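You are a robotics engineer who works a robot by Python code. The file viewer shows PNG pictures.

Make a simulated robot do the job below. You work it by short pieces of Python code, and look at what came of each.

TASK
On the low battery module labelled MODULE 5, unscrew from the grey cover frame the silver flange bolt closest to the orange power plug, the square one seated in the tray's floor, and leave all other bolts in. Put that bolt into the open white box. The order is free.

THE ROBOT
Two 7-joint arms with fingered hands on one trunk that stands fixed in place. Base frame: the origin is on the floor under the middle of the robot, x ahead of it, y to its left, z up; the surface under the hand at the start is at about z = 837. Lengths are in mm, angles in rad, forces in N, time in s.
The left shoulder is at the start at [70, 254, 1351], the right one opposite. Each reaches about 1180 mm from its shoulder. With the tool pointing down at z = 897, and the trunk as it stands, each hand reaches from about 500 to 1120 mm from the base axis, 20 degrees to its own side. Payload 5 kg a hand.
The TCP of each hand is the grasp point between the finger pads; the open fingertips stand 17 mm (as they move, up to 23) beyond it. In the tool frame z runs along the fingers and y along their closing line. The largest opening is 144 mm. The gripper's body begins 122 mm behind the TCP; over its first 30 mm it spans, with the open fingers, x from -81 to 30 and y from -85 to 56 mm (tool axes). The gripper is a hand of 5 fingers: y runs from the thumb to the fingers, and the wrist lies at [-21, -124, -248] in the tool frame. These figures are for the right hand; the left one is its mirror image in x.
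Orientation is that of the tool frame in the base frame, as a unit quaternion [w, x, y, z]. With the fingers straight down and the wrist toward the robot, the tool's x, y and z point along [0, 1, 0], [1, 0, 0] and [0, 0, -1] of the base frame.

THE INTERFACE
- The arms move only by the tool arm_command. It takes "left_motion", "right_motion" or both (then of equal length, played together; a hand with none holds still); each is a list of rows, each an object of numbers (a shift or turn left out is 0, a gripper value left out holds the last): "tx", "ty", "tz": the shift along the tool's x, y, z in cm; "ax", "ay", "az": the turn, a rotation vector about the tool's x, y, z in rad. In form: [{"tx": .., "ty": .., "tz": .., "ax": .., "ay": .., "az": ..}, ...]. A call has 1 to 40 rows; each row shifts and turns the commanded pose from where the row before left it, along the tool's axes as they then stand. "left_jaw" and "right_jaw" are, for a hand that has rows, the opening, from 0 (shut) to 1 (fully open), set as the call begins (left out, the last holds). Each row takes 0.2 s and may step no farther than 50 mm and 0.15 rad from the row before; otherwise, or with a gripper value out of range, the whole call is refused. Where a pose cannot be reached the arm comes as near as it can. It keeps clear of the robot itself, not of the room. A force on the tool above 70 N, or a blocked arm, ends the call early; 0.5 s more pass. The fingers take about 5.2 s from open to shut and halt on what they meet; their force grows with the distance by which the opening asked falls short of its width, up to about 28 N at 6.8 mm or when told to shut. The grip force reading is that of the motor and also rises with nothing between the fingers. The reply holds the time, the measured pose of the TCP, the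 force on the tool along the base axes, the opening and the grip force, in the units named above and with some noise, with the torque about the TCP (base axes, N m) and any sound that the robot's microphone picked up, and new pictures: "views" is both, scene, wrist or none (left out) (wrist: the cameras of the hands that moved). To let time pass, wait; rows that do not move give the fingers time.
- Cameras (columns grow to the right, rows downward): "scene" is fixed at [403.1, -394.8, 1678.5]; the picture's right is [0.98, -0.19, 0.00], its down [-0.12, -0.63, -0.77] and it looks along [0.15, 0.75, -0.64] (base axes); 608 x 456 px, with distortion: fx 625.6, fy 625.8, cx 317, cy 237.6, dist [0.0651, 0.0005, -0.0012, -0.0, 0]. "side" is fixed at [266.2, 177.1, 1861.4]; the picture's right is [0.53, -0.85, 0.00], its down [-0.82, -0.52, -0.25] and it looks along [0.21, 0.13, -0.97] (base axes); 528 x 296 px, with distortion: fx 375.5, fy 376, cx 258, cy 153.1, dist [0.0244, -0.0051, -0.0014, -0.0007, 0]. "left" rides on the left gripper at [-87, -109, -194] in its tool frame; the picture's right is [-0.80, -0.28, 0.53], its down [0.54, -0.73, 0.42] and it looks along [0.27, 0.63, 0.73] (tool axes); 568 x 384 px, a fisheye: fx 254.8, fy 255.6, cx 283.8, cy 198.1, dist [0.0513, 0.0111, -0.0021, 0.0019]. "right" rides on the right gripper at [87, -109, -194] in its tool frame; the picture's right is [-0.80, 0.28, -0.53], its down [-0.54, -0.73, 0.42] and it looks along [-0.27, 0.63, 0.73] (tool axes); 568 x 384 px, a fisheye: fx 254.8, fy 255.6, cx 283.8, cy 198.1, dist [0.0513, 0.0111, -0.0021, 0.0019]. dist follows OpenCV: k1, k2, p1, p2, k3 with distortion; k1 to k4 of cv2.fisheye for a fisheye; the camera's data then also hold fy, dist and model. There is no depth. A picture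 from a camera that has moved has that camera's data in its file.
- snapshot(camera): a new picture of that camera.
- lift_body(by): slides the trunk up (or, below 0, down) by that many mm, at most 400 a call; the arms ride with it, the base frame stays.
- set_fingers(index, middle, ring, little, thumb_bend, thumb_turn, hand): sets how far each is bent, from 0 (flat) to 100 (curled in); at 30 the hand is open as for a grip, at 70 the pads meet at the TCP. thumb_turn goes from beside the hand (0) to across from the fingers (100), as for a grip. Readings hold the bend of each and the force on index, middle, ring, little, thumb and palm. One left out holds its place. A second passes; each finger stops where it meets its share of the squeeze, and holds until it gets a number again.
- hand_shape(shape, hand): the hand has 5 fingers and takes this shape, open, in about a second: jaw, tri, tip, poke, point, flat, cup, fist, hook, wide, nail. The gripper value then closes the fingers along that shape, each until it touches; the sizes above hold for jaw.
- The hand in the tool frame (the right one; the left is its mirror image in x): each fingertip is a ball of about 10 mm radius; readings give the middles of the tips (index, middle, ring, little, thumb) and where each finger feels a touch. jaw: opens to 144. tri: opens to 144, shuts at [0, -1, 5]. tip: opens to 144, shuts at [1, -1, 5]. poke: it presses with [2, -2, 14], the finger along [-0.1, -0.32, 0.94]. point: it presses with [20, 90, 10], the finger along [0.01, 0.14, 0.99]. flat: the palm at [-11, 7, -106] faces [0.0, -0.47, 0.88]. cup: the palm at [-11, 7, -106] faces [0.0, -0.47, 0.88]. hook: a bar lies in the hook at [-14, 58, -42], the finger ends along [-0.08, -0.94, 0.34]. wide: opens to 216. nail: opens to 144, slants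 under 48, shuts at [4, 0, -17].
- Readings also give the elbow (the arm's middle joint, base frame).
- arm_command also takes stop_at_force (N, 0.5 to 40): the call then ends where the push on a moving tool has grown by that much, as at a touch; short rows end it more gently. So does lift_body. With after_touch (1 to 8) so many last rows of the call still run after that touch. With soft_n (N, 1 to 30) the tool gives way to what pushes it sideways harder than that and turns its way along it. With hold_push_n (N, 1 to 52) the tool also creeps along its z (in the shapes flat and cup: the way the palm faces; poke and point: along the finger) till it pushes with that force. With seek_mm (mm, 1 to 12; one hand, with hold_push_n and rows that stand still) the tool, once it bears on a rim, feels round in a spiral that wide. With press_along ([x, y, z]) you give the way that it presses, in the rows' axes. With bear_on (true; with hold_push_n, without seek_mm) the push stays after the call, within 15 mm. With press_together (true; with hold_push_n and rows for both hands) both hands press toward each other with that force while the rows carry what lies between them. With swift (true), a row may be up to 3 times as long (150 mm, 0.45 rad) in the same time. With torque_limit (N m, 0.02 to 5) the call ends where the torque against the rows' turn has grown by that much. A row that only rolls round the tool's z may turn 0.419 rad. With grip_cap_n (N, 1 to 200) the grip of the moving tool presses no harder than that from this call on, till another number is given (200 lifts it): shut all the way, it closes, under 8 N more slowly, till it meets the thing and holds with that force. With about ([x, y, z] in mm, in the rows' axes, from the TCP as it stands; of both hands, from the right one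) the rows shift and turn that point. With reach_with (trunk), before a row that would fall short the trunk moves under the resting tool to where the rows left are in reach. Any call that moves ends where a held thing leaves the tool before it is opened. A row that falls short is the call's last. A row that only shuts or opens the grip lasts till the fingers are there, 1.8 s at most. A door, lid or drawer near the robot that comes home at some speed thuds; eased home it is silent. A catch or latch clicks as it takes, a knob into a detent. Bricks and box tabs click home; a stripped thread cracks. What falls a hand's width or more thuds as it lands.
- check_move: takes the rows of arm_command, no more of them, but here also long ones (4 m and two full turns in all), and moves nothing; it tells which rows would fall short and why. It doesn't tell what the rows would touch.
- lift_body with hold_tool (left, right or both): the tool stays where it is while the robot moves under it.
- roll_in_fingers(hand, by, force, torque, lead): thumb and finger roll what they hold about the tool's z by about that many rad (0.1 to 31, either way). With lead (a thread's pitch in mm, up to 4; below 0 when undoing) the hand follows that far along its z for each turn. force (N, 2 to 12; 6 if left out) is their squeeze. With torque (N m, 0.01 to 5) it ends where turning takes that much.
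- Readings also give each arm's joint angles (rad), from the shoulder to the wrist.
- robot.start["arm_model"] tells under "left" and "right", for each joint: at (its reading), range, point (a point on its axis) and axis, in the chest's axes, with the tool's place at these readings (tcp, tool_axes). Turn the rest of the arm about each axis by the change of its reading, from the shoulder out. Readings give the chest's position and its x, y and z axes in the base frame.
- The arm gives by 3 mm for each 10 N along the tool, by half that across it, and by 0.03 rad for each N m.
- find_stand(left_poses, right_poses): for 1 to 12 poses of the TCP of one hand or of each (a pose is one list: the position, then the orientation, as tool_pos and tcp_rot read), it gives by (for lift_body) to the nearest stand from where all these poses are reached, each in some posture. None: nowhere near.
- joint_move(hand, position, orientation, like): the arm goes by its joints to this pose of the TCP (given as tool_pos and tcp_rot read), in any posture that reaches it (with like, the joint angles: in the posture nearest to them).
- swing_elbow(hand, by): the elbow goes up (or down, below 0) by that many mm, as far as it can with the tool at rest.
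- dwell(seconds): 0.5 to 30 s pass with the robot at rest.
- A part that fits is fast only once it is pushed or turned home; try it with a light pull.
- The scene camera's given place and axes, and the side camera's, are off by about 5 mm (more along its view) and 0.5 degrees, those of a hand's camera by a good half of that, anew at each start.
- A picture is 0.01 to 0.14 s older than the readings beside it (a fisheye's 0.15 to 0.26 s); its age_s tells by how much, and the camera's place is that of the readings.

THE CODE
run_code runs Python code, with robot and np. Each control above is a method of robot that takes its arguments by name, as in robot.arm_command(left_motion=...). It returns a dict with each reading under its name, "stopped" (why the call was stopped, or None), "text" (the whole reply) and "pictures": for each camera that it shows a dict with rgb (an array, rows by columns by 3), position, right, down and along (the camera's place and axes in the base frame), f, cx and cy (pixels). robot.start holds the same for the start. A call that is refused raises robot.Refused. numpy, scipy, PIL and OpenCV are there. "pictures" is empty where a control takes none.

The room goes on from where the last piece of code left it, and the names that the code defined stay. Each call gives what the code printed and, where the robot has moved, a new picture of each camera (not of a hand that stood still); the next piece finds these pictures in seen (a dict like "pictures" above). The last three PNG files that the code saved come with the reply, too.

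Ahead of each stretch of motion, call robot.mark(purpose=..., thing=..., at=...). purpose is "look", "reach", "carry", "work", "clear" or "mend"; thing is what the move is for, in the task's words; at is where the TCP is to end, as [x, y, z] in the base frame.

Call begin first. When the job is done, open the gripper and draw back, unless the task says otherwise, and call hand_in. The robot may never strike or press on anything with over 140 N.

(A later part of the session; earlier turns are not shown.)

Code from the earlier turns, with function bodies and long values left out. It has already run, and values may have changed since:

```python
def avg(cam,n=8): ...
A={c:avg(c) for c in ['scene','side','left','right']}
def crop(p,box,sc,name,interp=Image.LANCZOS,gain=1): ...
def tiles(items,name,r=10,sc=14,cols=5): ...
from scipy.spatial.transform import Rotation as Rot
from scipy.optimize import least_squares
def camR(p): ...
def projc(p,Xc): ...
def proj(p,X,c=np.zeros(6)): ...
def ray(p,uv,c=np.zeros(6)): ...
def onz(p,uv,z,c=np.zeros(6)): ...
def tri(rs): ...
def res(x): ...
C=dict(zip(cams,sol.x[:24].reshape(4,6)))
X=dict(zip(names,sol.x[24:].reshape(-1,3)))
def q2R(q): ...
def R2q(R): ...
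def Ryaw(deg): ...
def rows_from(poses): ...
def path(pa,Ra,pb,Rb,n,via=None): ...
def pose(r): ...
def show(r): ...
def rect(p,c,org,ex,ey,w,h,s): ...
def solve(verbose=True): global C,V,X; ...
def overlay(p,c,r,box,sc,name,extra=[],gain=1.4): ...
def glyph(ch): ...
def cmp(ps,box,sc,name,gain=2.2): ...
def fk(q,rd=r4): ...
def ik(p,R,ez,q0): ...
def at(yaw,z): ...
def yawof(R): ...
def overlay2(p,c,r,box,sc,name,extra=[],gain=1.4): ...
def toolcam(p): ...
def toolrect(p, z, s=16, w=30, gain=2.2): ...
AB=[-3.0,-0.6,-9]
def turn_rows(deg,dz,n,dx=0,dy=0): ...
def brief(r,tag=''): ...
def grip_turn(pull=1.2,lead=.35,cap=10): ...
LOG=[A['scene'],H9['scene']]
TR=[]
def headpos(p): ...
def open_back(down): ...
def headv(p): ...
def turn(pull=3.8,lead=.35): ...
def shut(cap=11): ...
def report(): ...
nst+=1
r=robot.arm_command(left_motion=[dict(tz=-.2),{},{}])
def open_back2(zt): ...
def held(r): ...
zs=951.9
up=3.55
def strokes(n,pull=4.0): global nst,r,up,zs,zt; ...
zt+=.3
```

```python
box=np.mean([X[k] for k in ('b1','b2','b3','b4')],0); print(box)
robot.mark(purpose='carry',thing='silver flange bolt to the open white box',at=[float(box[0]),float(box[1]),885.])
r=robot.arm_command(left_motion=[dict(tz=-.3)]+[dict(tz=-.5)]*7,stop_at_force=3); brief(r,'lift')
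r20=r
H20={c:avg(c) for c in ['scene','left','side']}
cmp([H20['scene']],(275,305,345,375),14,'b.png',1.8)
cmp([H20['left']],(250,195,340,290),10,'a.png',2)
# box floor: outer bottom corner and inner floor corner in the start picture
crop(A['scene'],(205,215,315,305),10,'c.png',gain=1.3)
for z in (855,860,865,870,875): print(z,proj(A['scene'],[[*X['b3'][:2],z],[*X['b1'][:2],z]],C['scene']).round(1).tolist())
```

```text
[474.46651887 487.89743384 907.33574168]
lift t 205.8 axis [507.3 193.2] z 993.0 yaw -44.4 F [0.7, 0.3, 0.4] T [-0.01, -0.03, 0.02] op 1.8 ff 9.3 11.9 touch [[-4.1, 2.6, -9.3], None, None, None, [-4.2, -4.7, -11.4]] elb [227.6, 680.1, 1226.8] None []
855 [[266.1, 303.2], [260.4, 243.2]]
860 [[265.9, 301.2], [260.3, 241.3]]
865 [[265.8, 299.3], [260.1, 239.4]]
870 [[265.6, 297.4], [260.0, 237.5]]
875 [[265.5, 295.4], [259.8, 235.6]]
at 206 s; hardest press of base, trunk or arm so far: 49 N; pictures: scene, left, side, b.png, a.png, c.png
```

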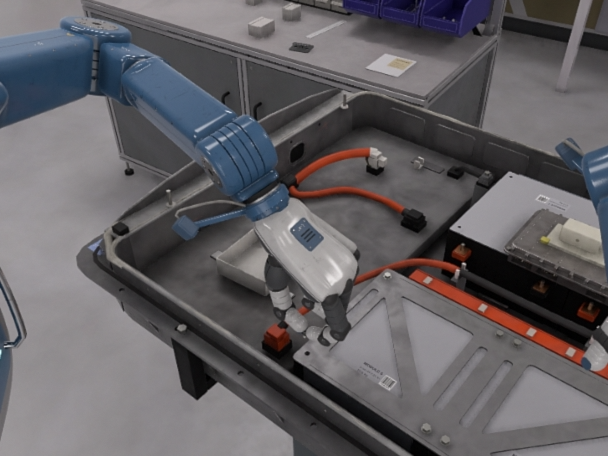

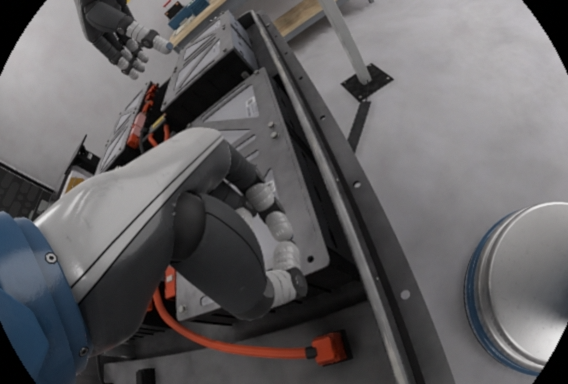

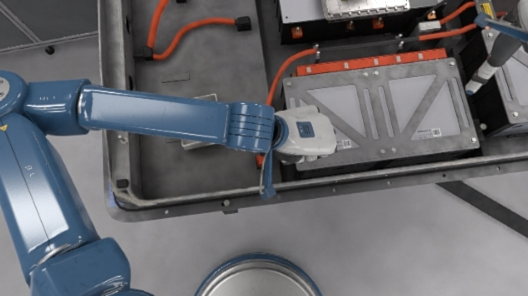

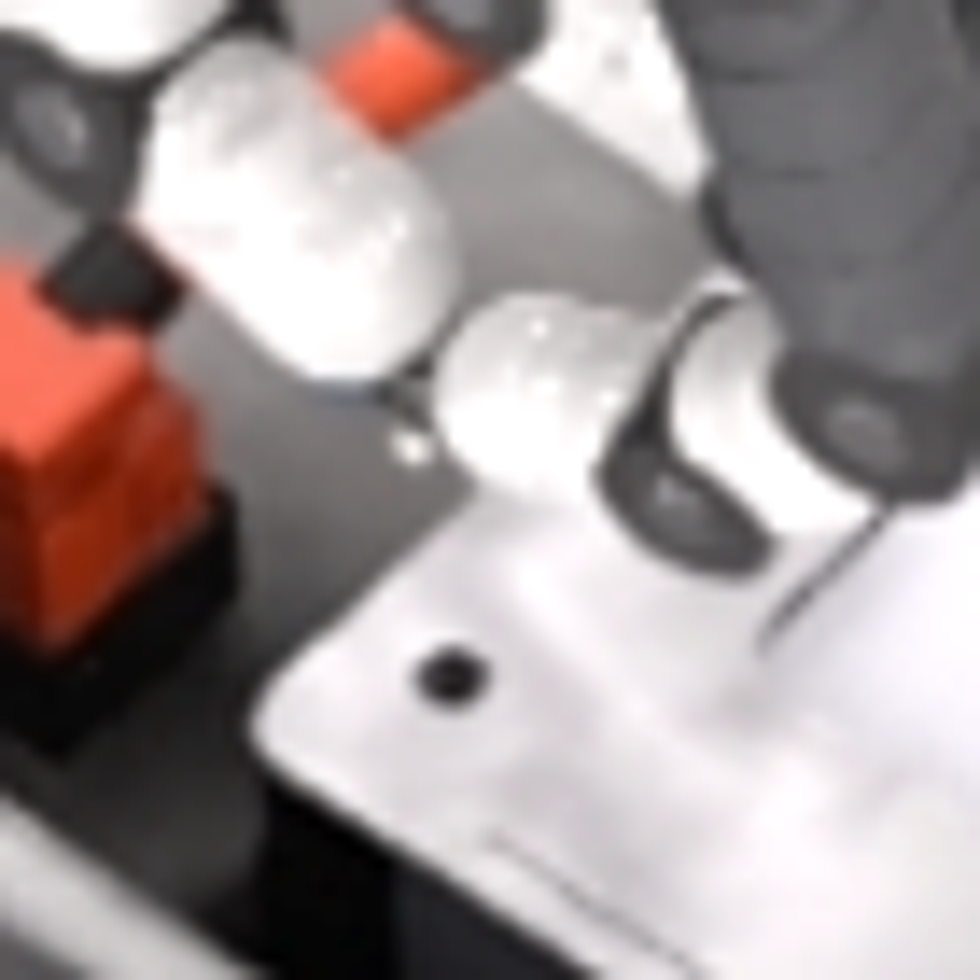

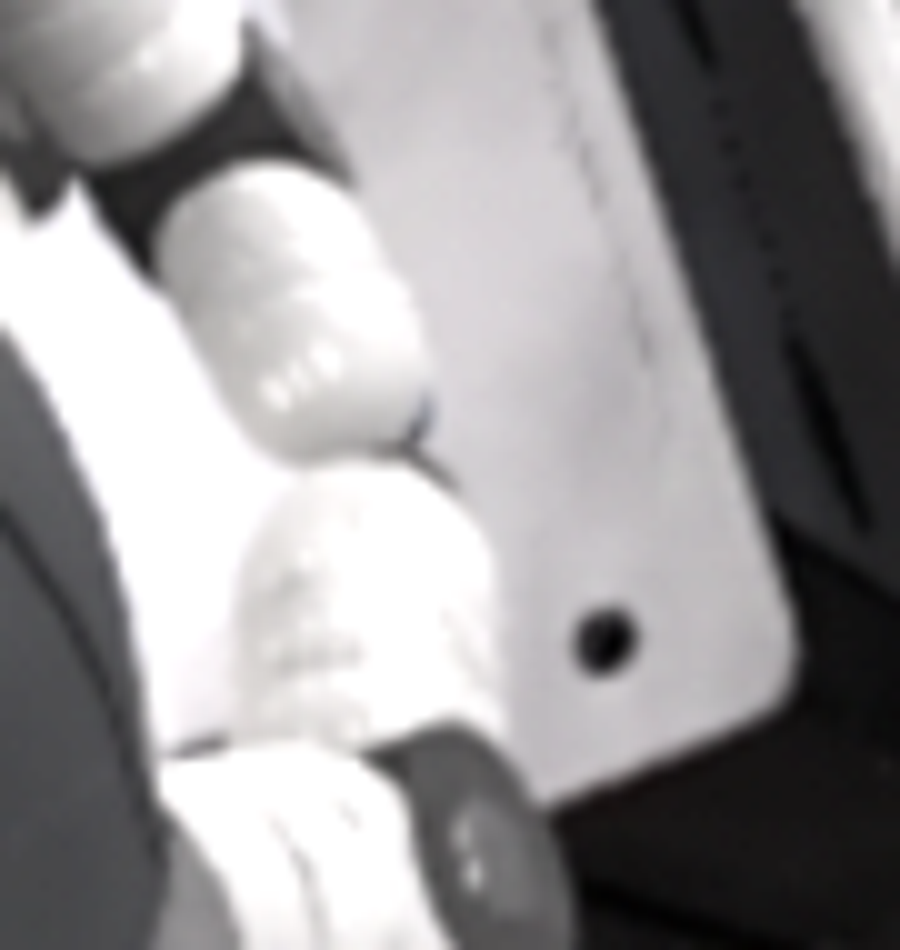

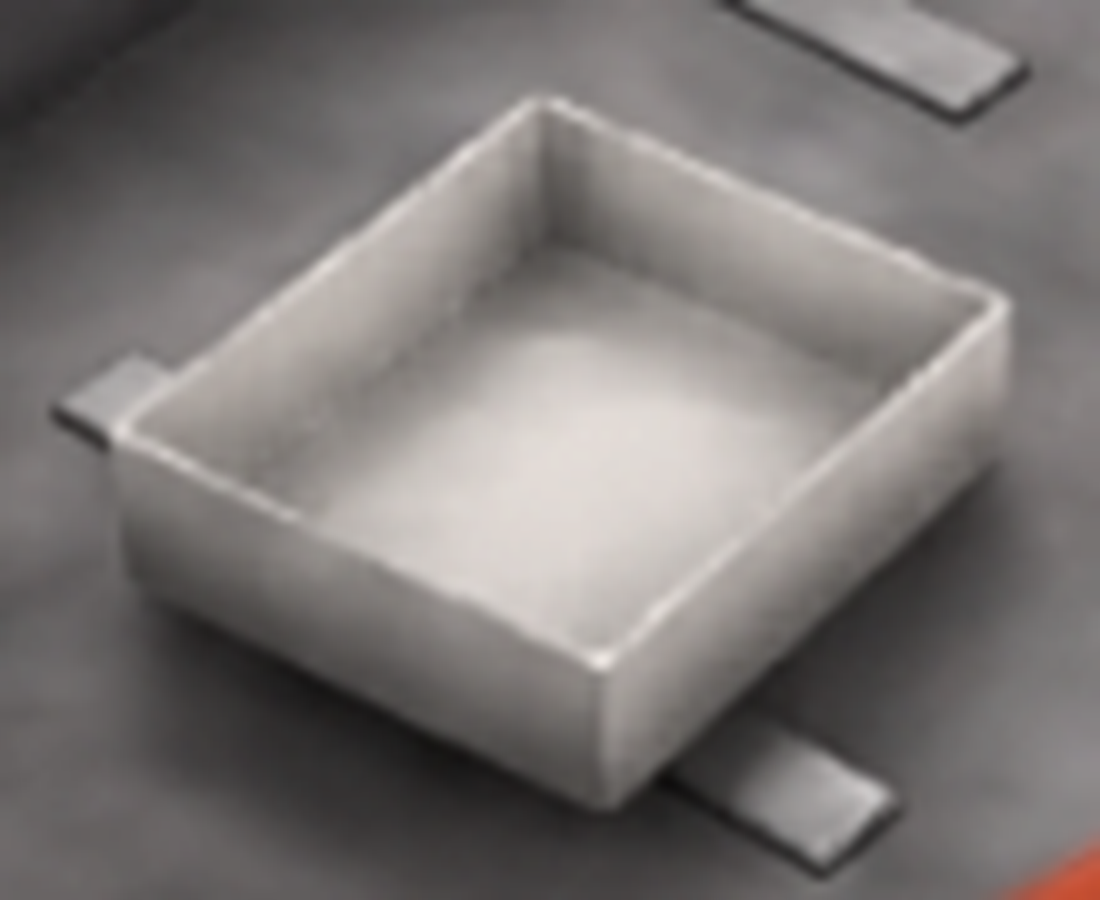

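```python
p20,R20=pose(r20)
def ontool(uv,x=-4):
    t,d=ray(H20['scene'],uv,C['scene']); t=R20.inv().apply(t-p20); d=R20.inv().apply(d); return (t+d*(x-t[0])/d[0]).round(0)
for nm,(a,b),x in [('shank end',(410,455),-4),('index DIP cap',(675,495),-14),('index PIP cap',(855,425),-16),('thumb IP cap',(50,120),-15)]:
    print(nm,ontool((275+a/14-.5,305+b/14-.5),x))
Rb=Ryaw(-5); pb_=np.r_[box[:2],895]-Rb.apply([-4,8,0])
poses=path(p20,R20,pb_,Rb,16,via=[[p20[0]-10,p20[1]+80,1020],[pb_[0],pb_[1],1030],[pb_[0],pb_[1],980]])
rows=rows_from(poses)
print(np.array([p for p,_ in poses]).round())
print(robot.check_move(left_motion=rows+[dict(tz=2)])['text'])
# least-motion estimate of the elbow
q=np.array(r20['left_joint angles'])
for p,R in poses[1:]:
    q0=q.copy()
    def f(q):
        a,b,c=fk(q); return np.r_[a-p,300*Rot.from_matrix(b@R.as_matrix().T).as_rotvec(),3*(q-q0)]
    q=least_squares(f,q).x
    c=fk(q)[2]; print(c[3].round(),c[5].round(),q.round(2))
```

```text
shank end [-4. -6.  6.]
index DIP cap [-14.  33. -22.]
index PIP cap [-16.  55. -48.]
thumb IP cap [-15. -42. -33.]
[[ 510.  195.  993.]
 [ 509.  199.  994.]
 [ 508.  210.  997.]
 [ 505.  230. 1002.]
 [ 501.  260. 1007.]
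 [ 496.  297. 1011.]
 [ 490.  340. 1012.]
 [ 483.  382. 1010.]
 [ 478.  420. 1004.]
 [ 473.  450.  994.]
 [ 470.  471.  979.]
 [ 468.  483.  962.]
 [ 467.  490.  943.]
 [ 467.  492.  925.]
 [ 467.  493.  909.]
 [ 467.  493.  899.]
 [ 467.  493.  895.]]
every row is in reach
left fingertips at the last pose, as now bent (base frame): [[476.0, 486.0, 890.0], [465.0, 505.0, 957.0], [464.0, 529.0, 966.0], [463.0, 547.0, 974.0], [454.0, 491.0, 892.0]]
[ 226.  679. 1230.] [ 436.  300. 1243.] [ 0.82  1.21 -1.06  2.43  1.   -1.03  0.44]
[ 216.  685. 1239.] [ 432.  310. 1246.] [ 0.81  1.24 -1.05  2.43  1.01 -1.02  0.45]
[ 197.  695. 1256.] [ 426.  328. 1251.] [ 0.81  1.3  -1.04  2.44  1.02 -0.99  0.46]
[ 168.  707. 1282.] [ 417.  354. 1255.] [ 0.8   1.38 -1.03  2.45  1.04 -0.94  0.46]
[ 133.  717. 1316.] [ 407.  387. 1259.] [ 0.78  1.49 -1.03  2.45  1.08 -0.86  0.45]
[  95.  722. 1352.] [ 396.  423. 1261.] [ 0.77  1.6  -1.05  2.44  1.11 -0.77  0.44]
[  63.  721. 1385.] [ 385.  460. 1259.] [ 0.76  1.7  -1.08  2.42  1.14 -0.68  0.42]
[  39.  718. 1409.] [ 374.  491. 1253.] [ 0.75  1.78 -1.12  2.39  1.14 -0.6   0.42]
[  26.  714. 1422.] [ 365.  514. 1242.] [ 0.74  1.82 -1.17  2.36  1.11 -0.55  0.46]
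[  20.  713. 1425.] [ 358.  528. 1227.] [ 0.75  1.83 -1.22  2.34  1.03 -0.51  0.54]
[  20.  714. 1420.] [ 353.  534. 1210.] [ 0.76  1.83 -1.28  2.33  0.92 -0.5   0.65]
[  23.  716. 1411.] [ 350.  535. 1191.] [ 0.78  1.81 -1.34  2.32  0.8  -0.51  0.78]
[  29.  718. 1401.] [ 347.  532. 1173.] [ 0.8   1.78 -1.4   2.31  0.69 -0.52  0.9 ]
[  36.  719. 1392.] [ 346.  528. 1157.] [ 0.81  1.76 -1.44  2.3   0.6  -0.54  1.  ]
[  40.  720. 1386.] [ 345.  526. 1147.] [ 0.82  1.74 -1.47  2.29  0.54 -0.55  1.06]
[  42.  720. 1384.] [ 345.  525. 1143.] [ 0.82  1.74 -1.48  2.29  0.52 -0.55  1.08]
at 206 s; hardest press of base, trunk or arm so far: 49 N; pictures: scene, side
```

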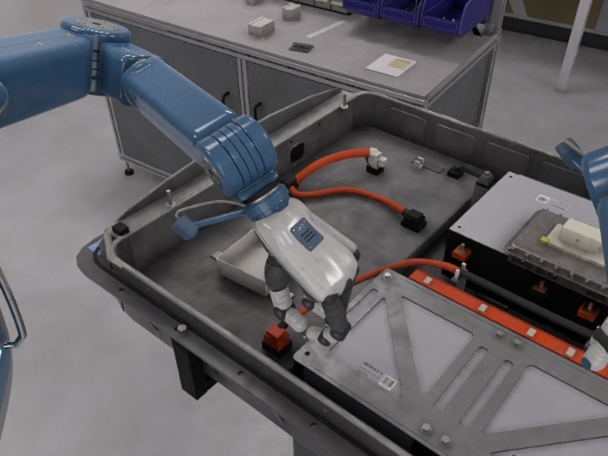

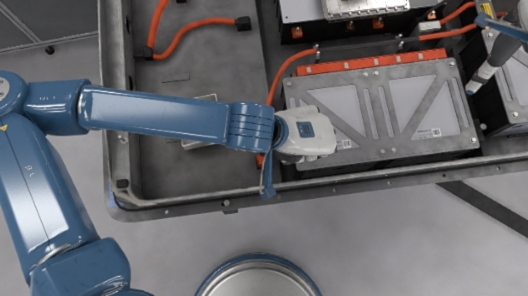

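```python
Rb=Ryaw(2); pb_=np.r_[box[:2],890]-Rb.apply([-3,0,0])
poses=path(p20,R20,pb_,Rb,17,via=[[p20[0]-10,p20[1]+80,1010],[pb_[0],pb_[1],1020],[pb_[0],pb_[1],980]])
rows=rows_from(poses)
ck=robot.check_move(left_motion=rows+[dict(tz=2)])['text']; print(ck)
assert 'every row' in ck
robot.mark(purpose='carry',thing='silver flange bolt to the open white box',at=[float(pb_[0]),float(pb_[1]),877.])
r=robot.arm_command(left_motion=rows); brief(r,'carry')
r21=r
H21={c:avg(c) for c in ['scene','left']}
cmp([H21['scene']],(205,200,315,305),9,'b.png',1.4)
cmp([H21['left']],(200,150,400,340),5,'a.png',1.2)
```

```text
every row is in reach
left fingertips at the last pose, as now bent (base frame): [[485.0, 486.0, 885.0], [471.0, 503.0, 952.0], [467.0, 527.0, 961.0], [464.0, 544.0, 969.0], [461.0, 488.0, 887.0]]
carry t 209.6 axis [474.3 488.3] z 888.7 yaw 1.8 F [-0.6, -0.1, 0.5] T [0.04, 0.0, -0.03] op 1.7 ff 8.9 12.0 touch [[-4.9, 2.2, -8.8], None, None, None, [-3.9, -6.1, -9.4]] elb [55.3, 722.0, 1379.8] None []
at 210 s; hardest press of base, trunk or arm so far: 49 N; pictures: scene, left, side, b.png, a.png
```

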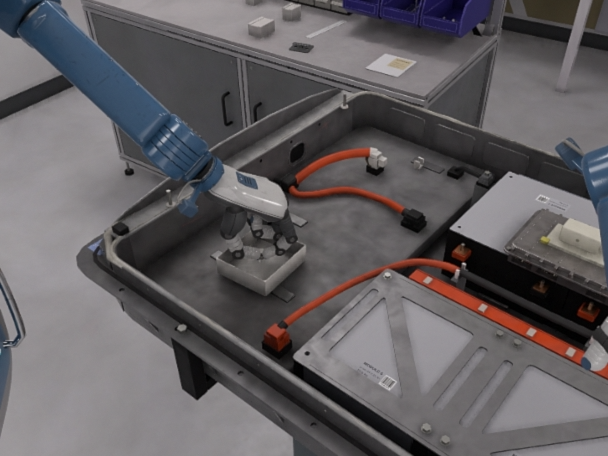

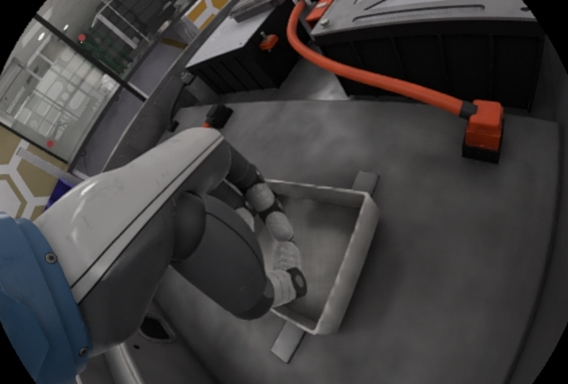

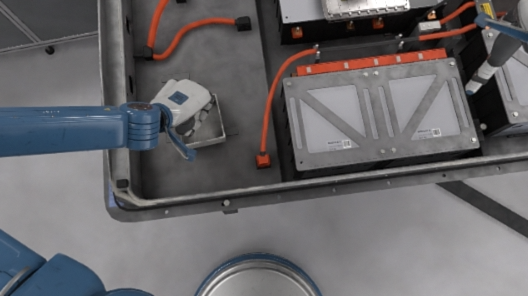

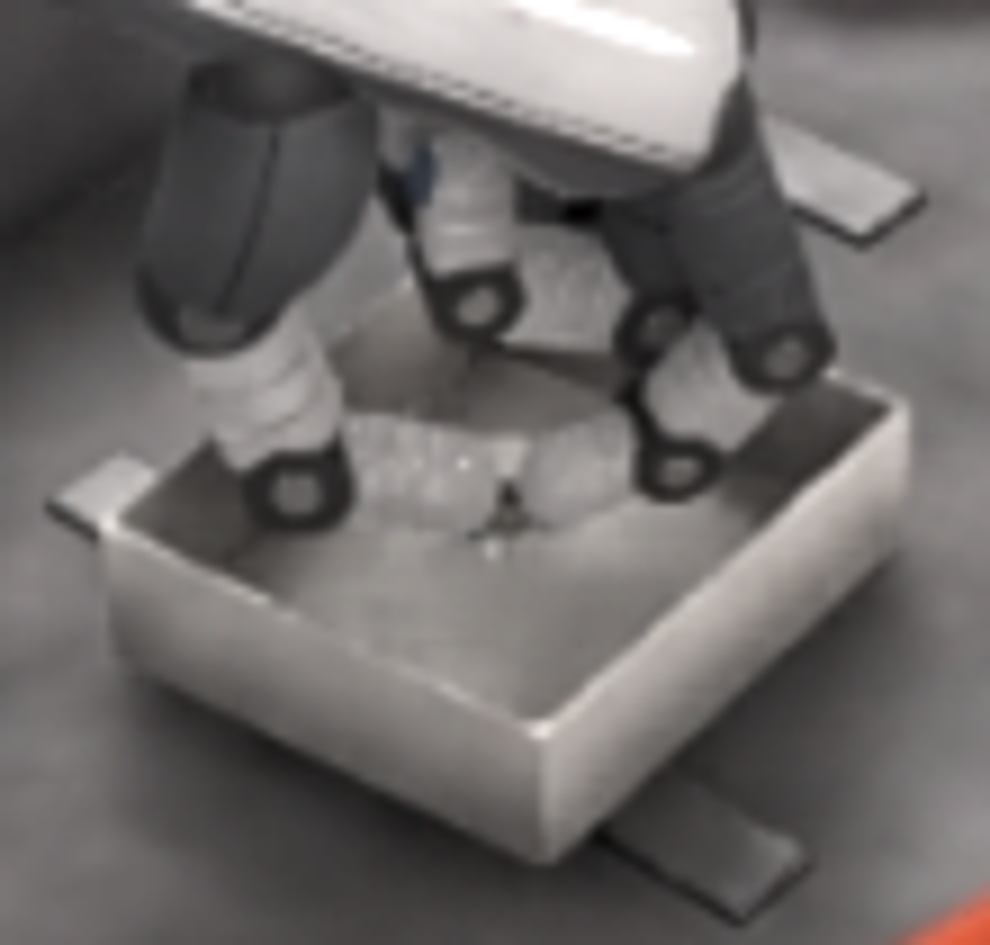

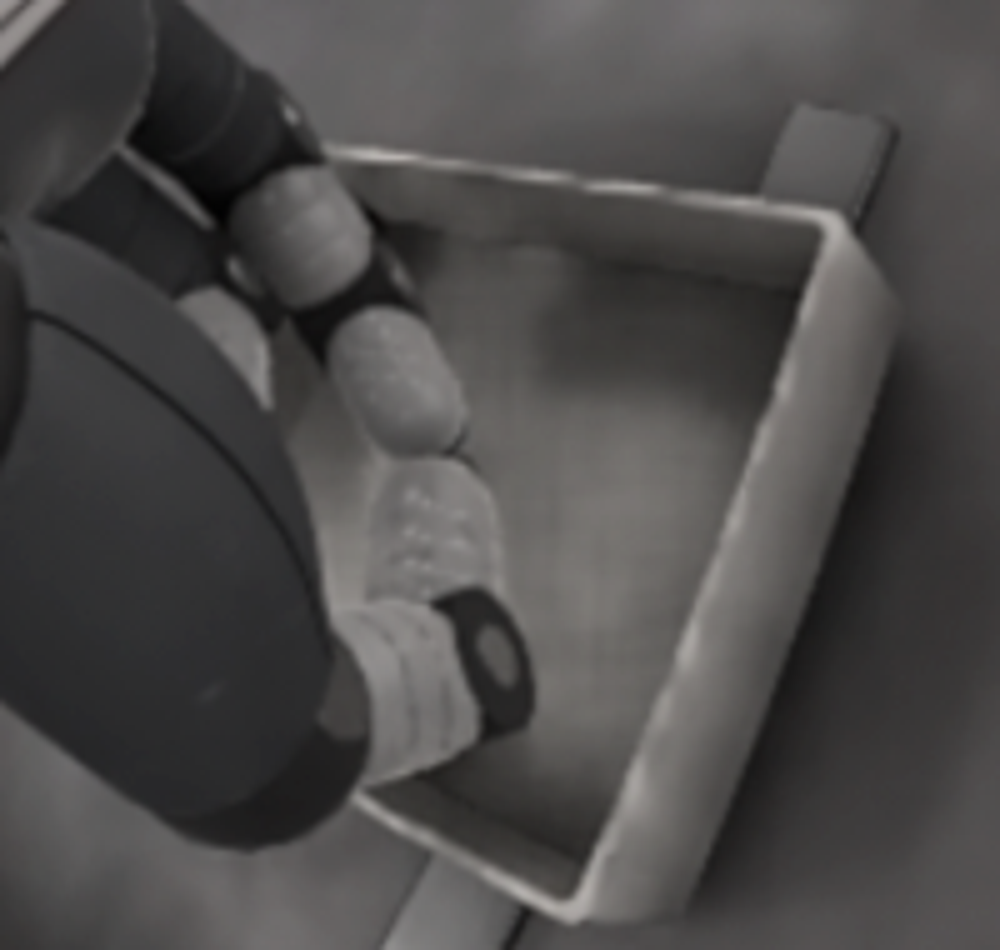

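```python
r=robot.arm_command(left_motion=[dict(tz=.3)]*2+[dict(tz=.2)]*2+[dict(tz=.1)]*3,stop_at_force=1.5); brief(r,'lower')
pz,Rz=pose(r)
robot.mark(purpose='clear',thing='silver flange bolt in the open white box',at=[490.,520.,1100.])
r=robot.arm_command(left_motion=[{},{}],left_jaw=17/144); show(r)
r22=r
H22={c:avg(c) for c in ['scene','left']}
cmp([H22['scene']],(205,200,315,305),9,'b.png',1.4)
cmp([H22['left']],(200,150,400,340),5,'a.png',1.6)
```

```text
lower t 211.1 axis [473.5 489. ] z 881.4 yaw 1.8 F [-1.1, 0.6, 0.1] T [-0.02, 0.02, -0.01] op 2.1 ff 11.2 14.8 touch [[-3.4, 3.1, -11.4], None, None, None, [-3.9, -5.7, -7.8]] elb [60.0, 726.3, 1375.5] stopped in row 5 (left hand): the force on the tool changed by as much as was asked; the commanded pose now lies on the row's line, as far along as the tool got []
time_s: 213.0
left_tool_pos: [474.1, 491.9, 881.1]
left_tcp_rot: [-0.001, 0.696, 0.718, 0.001]
left_ft_force: [-0.1, 0.6, 0.5]
left_mean force: [0.09, 0.11, 0.38]
left_wrist_torque: [-0.01, -0.06, -0.04]
left_opening: 17.7
left_finger_force: 0.1
left_shape: nail
left_bend: [73.0, 94.0, 95.0, 96.0, 50.0, 100.0]
left_finger forces: [0.0, 0.0, 0.0, 0.1, 0.0, 0.0]
left_fingertips: [[-4.7, 19.2, -15.8], [12.5, -4.7, -68.4], [35.2, -10.0, -78.3], [51.2, -11.6, -87.2], [-3.5, -19.5, -17.5]]
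left_joint angles: [0.693, 1.702, -1.381, 2.304, 0.38, -0.66, 1.307]
left_elbow: [58.7, 721.0, 1376.6]
left joints allow a turn about the tool's z of: [0.349, -2.094]
chest position: [7.1, 2.1, 1348.6]
hardest press of base, trunk or arm so far: 49 N
at 213 s; hardest press of base, trunk or arm so far: 49 N; pictures: scene, left, side, b.png, a.png
```

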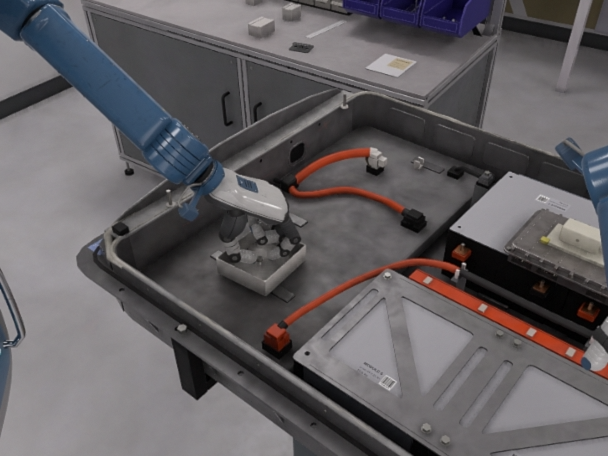

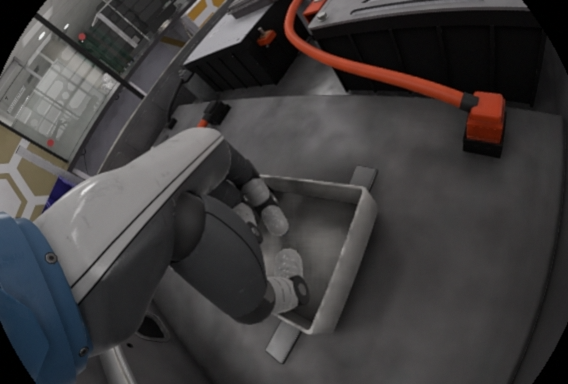

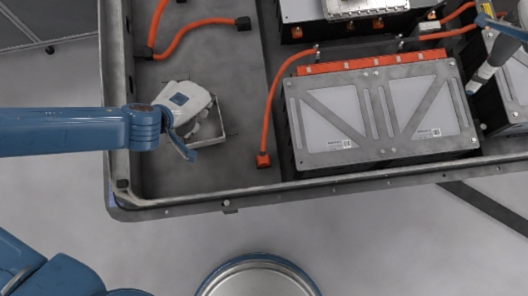

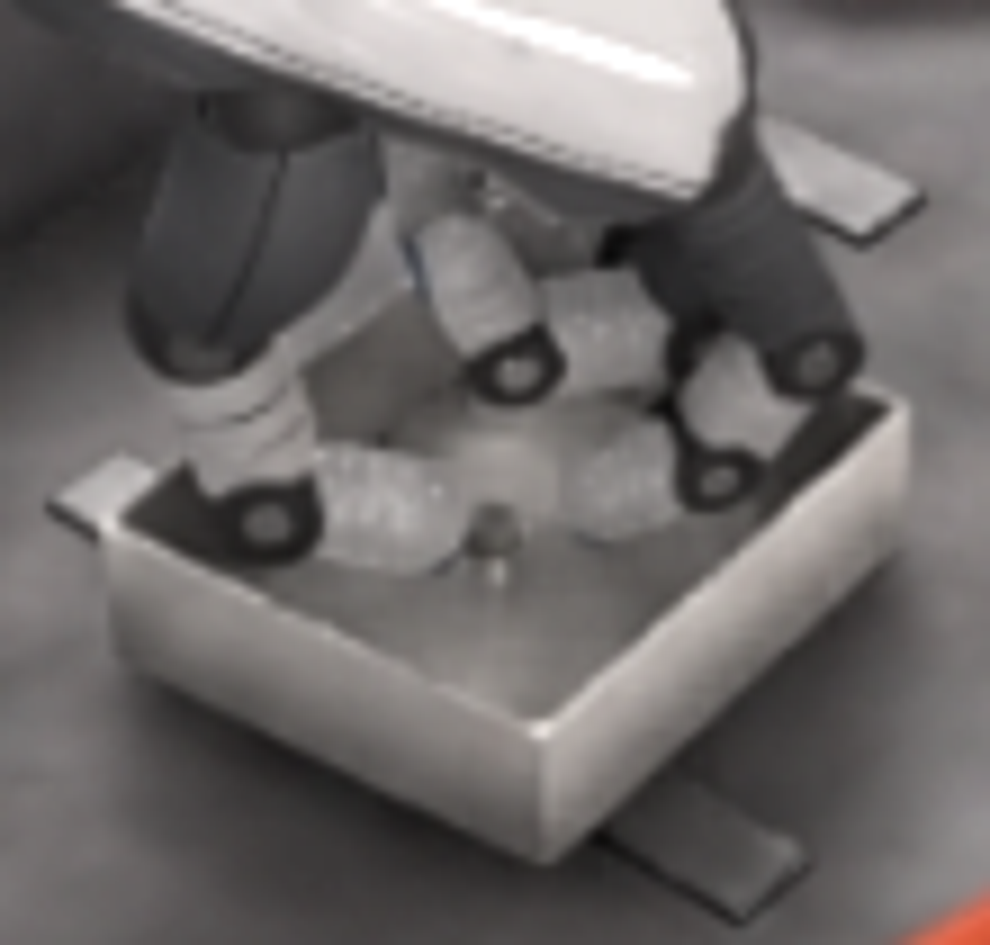

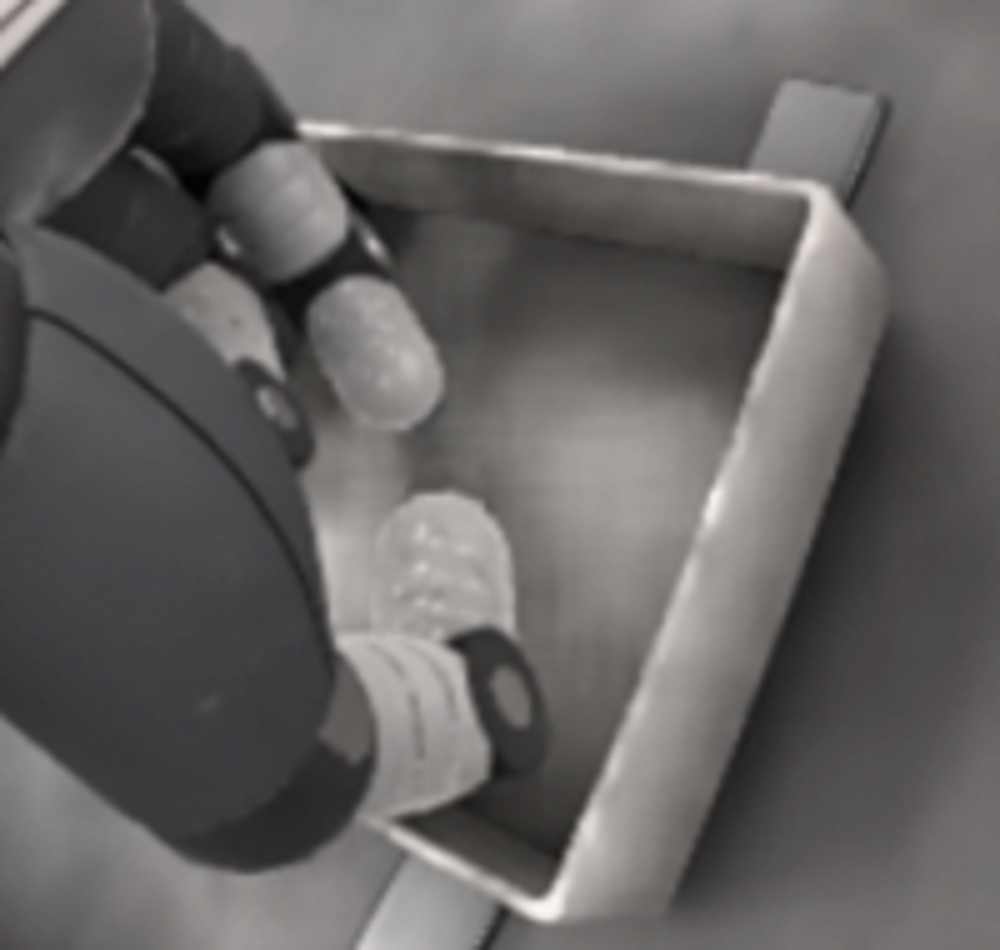

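```python
r=robot.arm_command(left_motion=[dict(tz=-.6),dict(tz=-1.4),dict(tz=-2)]); brief(r,'up')
pz,Rz=pose(r)
r=robot.arm_command(left_motion=rows_from(path(pz,Rz,[495,530,1120],Rz,11,via=[[pz[0],pz[1],1030]])),left_jaw=1); show(r)
E={c:avg(c) for c in ['scene','left','side','right']}
cmp([A['scene'],E['scene']],(200,210,470,456),3,'a.png',1.3)
cmp([A['side'],E['side']],(165,50,490,180),2,'b.png',1.3)
cmp([E['left']],(300,0,568,360),3,'c.png',1.3)
```

```text
up t 214.2 axis [472.7 488.2] z 922.2 yaw 1.9 F [-0.3, -0.6, -1.1] T [-0.04, 0.05, -0.01] op 17.7 ff 0.0 0.0 touch None elb [40.7, 722.2, 1400.3] None []
time_s: 216.7
left_tool_pos: [496.5, 529.9, 1120.4]
left_tcp_rot: [0.003, 0.695, 0.719, -0.002]
left_ft_force: [0.0, -0.5, -1.0]
left_wrist_torque: [0.01, -0.02, -0.03]
left_opening: 140.7
left_finger_force: 0.1
left_shape: nail
left_bend: [31.0, 93.0, 95.0, 96.0, 31.0, 97.0]
left_finger forces: [0.1, 0.1, 0.0, 0.0, 0.0, 0.1]
left_fingertips: [[0.3, 78.9, 4.8], [11.7, -4.9, -67.9], [35.2, -10.0, -78.3], [51.2, -11.6, -87.2], [0.2, -82.5, 2.8]]
left_joint angles: [0.766, 1.983, -0.909, 2.344, 1.297, -0.747, 0.709]
left_elbow: [-29.4, 694.7, 1484.2]
left joints allow a turn about the tool's z of: [2.618, -1.222]
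chest position: [6.8, 2.7, 1351.3]
hardest press of base, trunk or arm so far: 49 N
at 217 s; hardest press of base, trunk or arm so far: 49 N; pictures: scene, left, side, a.png, b.png, c.png
```

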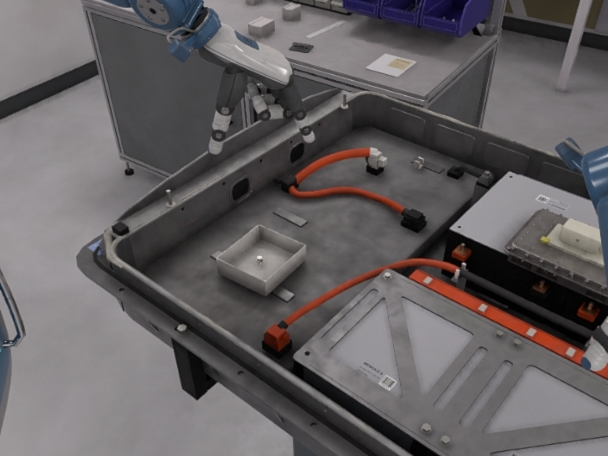

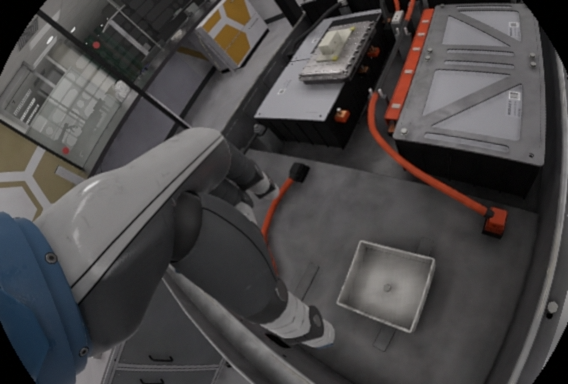

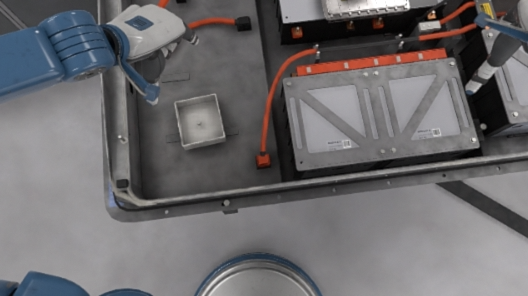

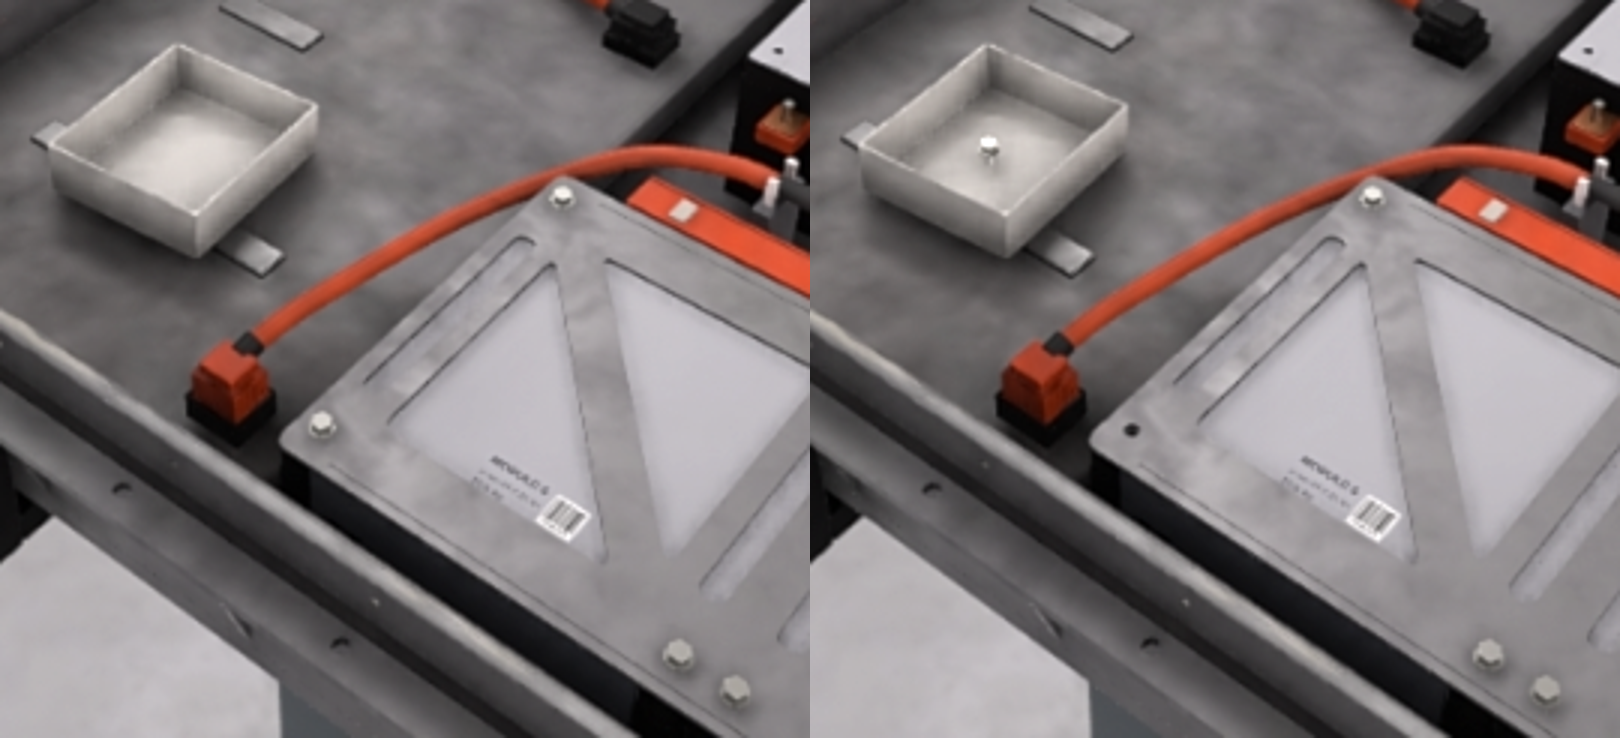

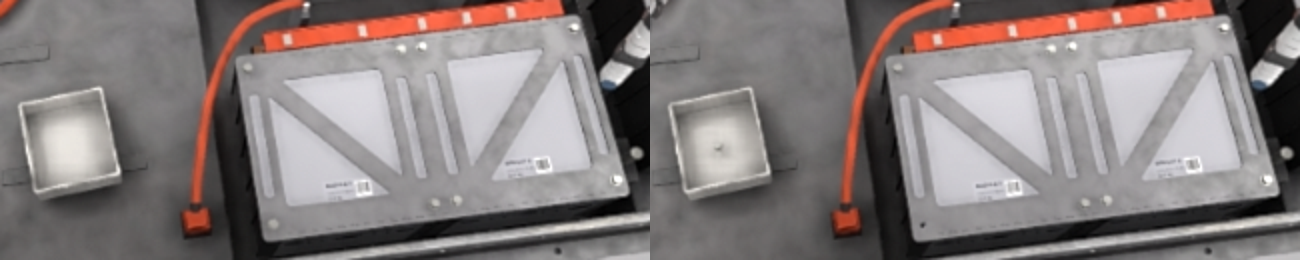

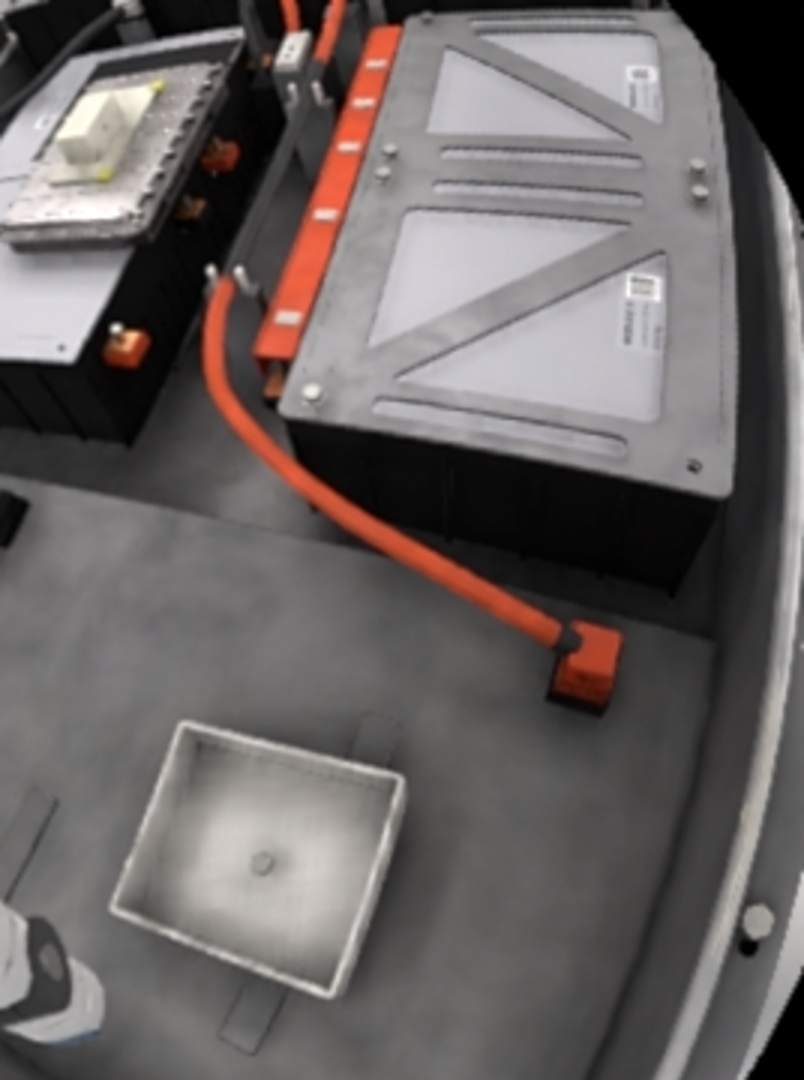

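Request:
hand_in()

```text
Handed in.
```

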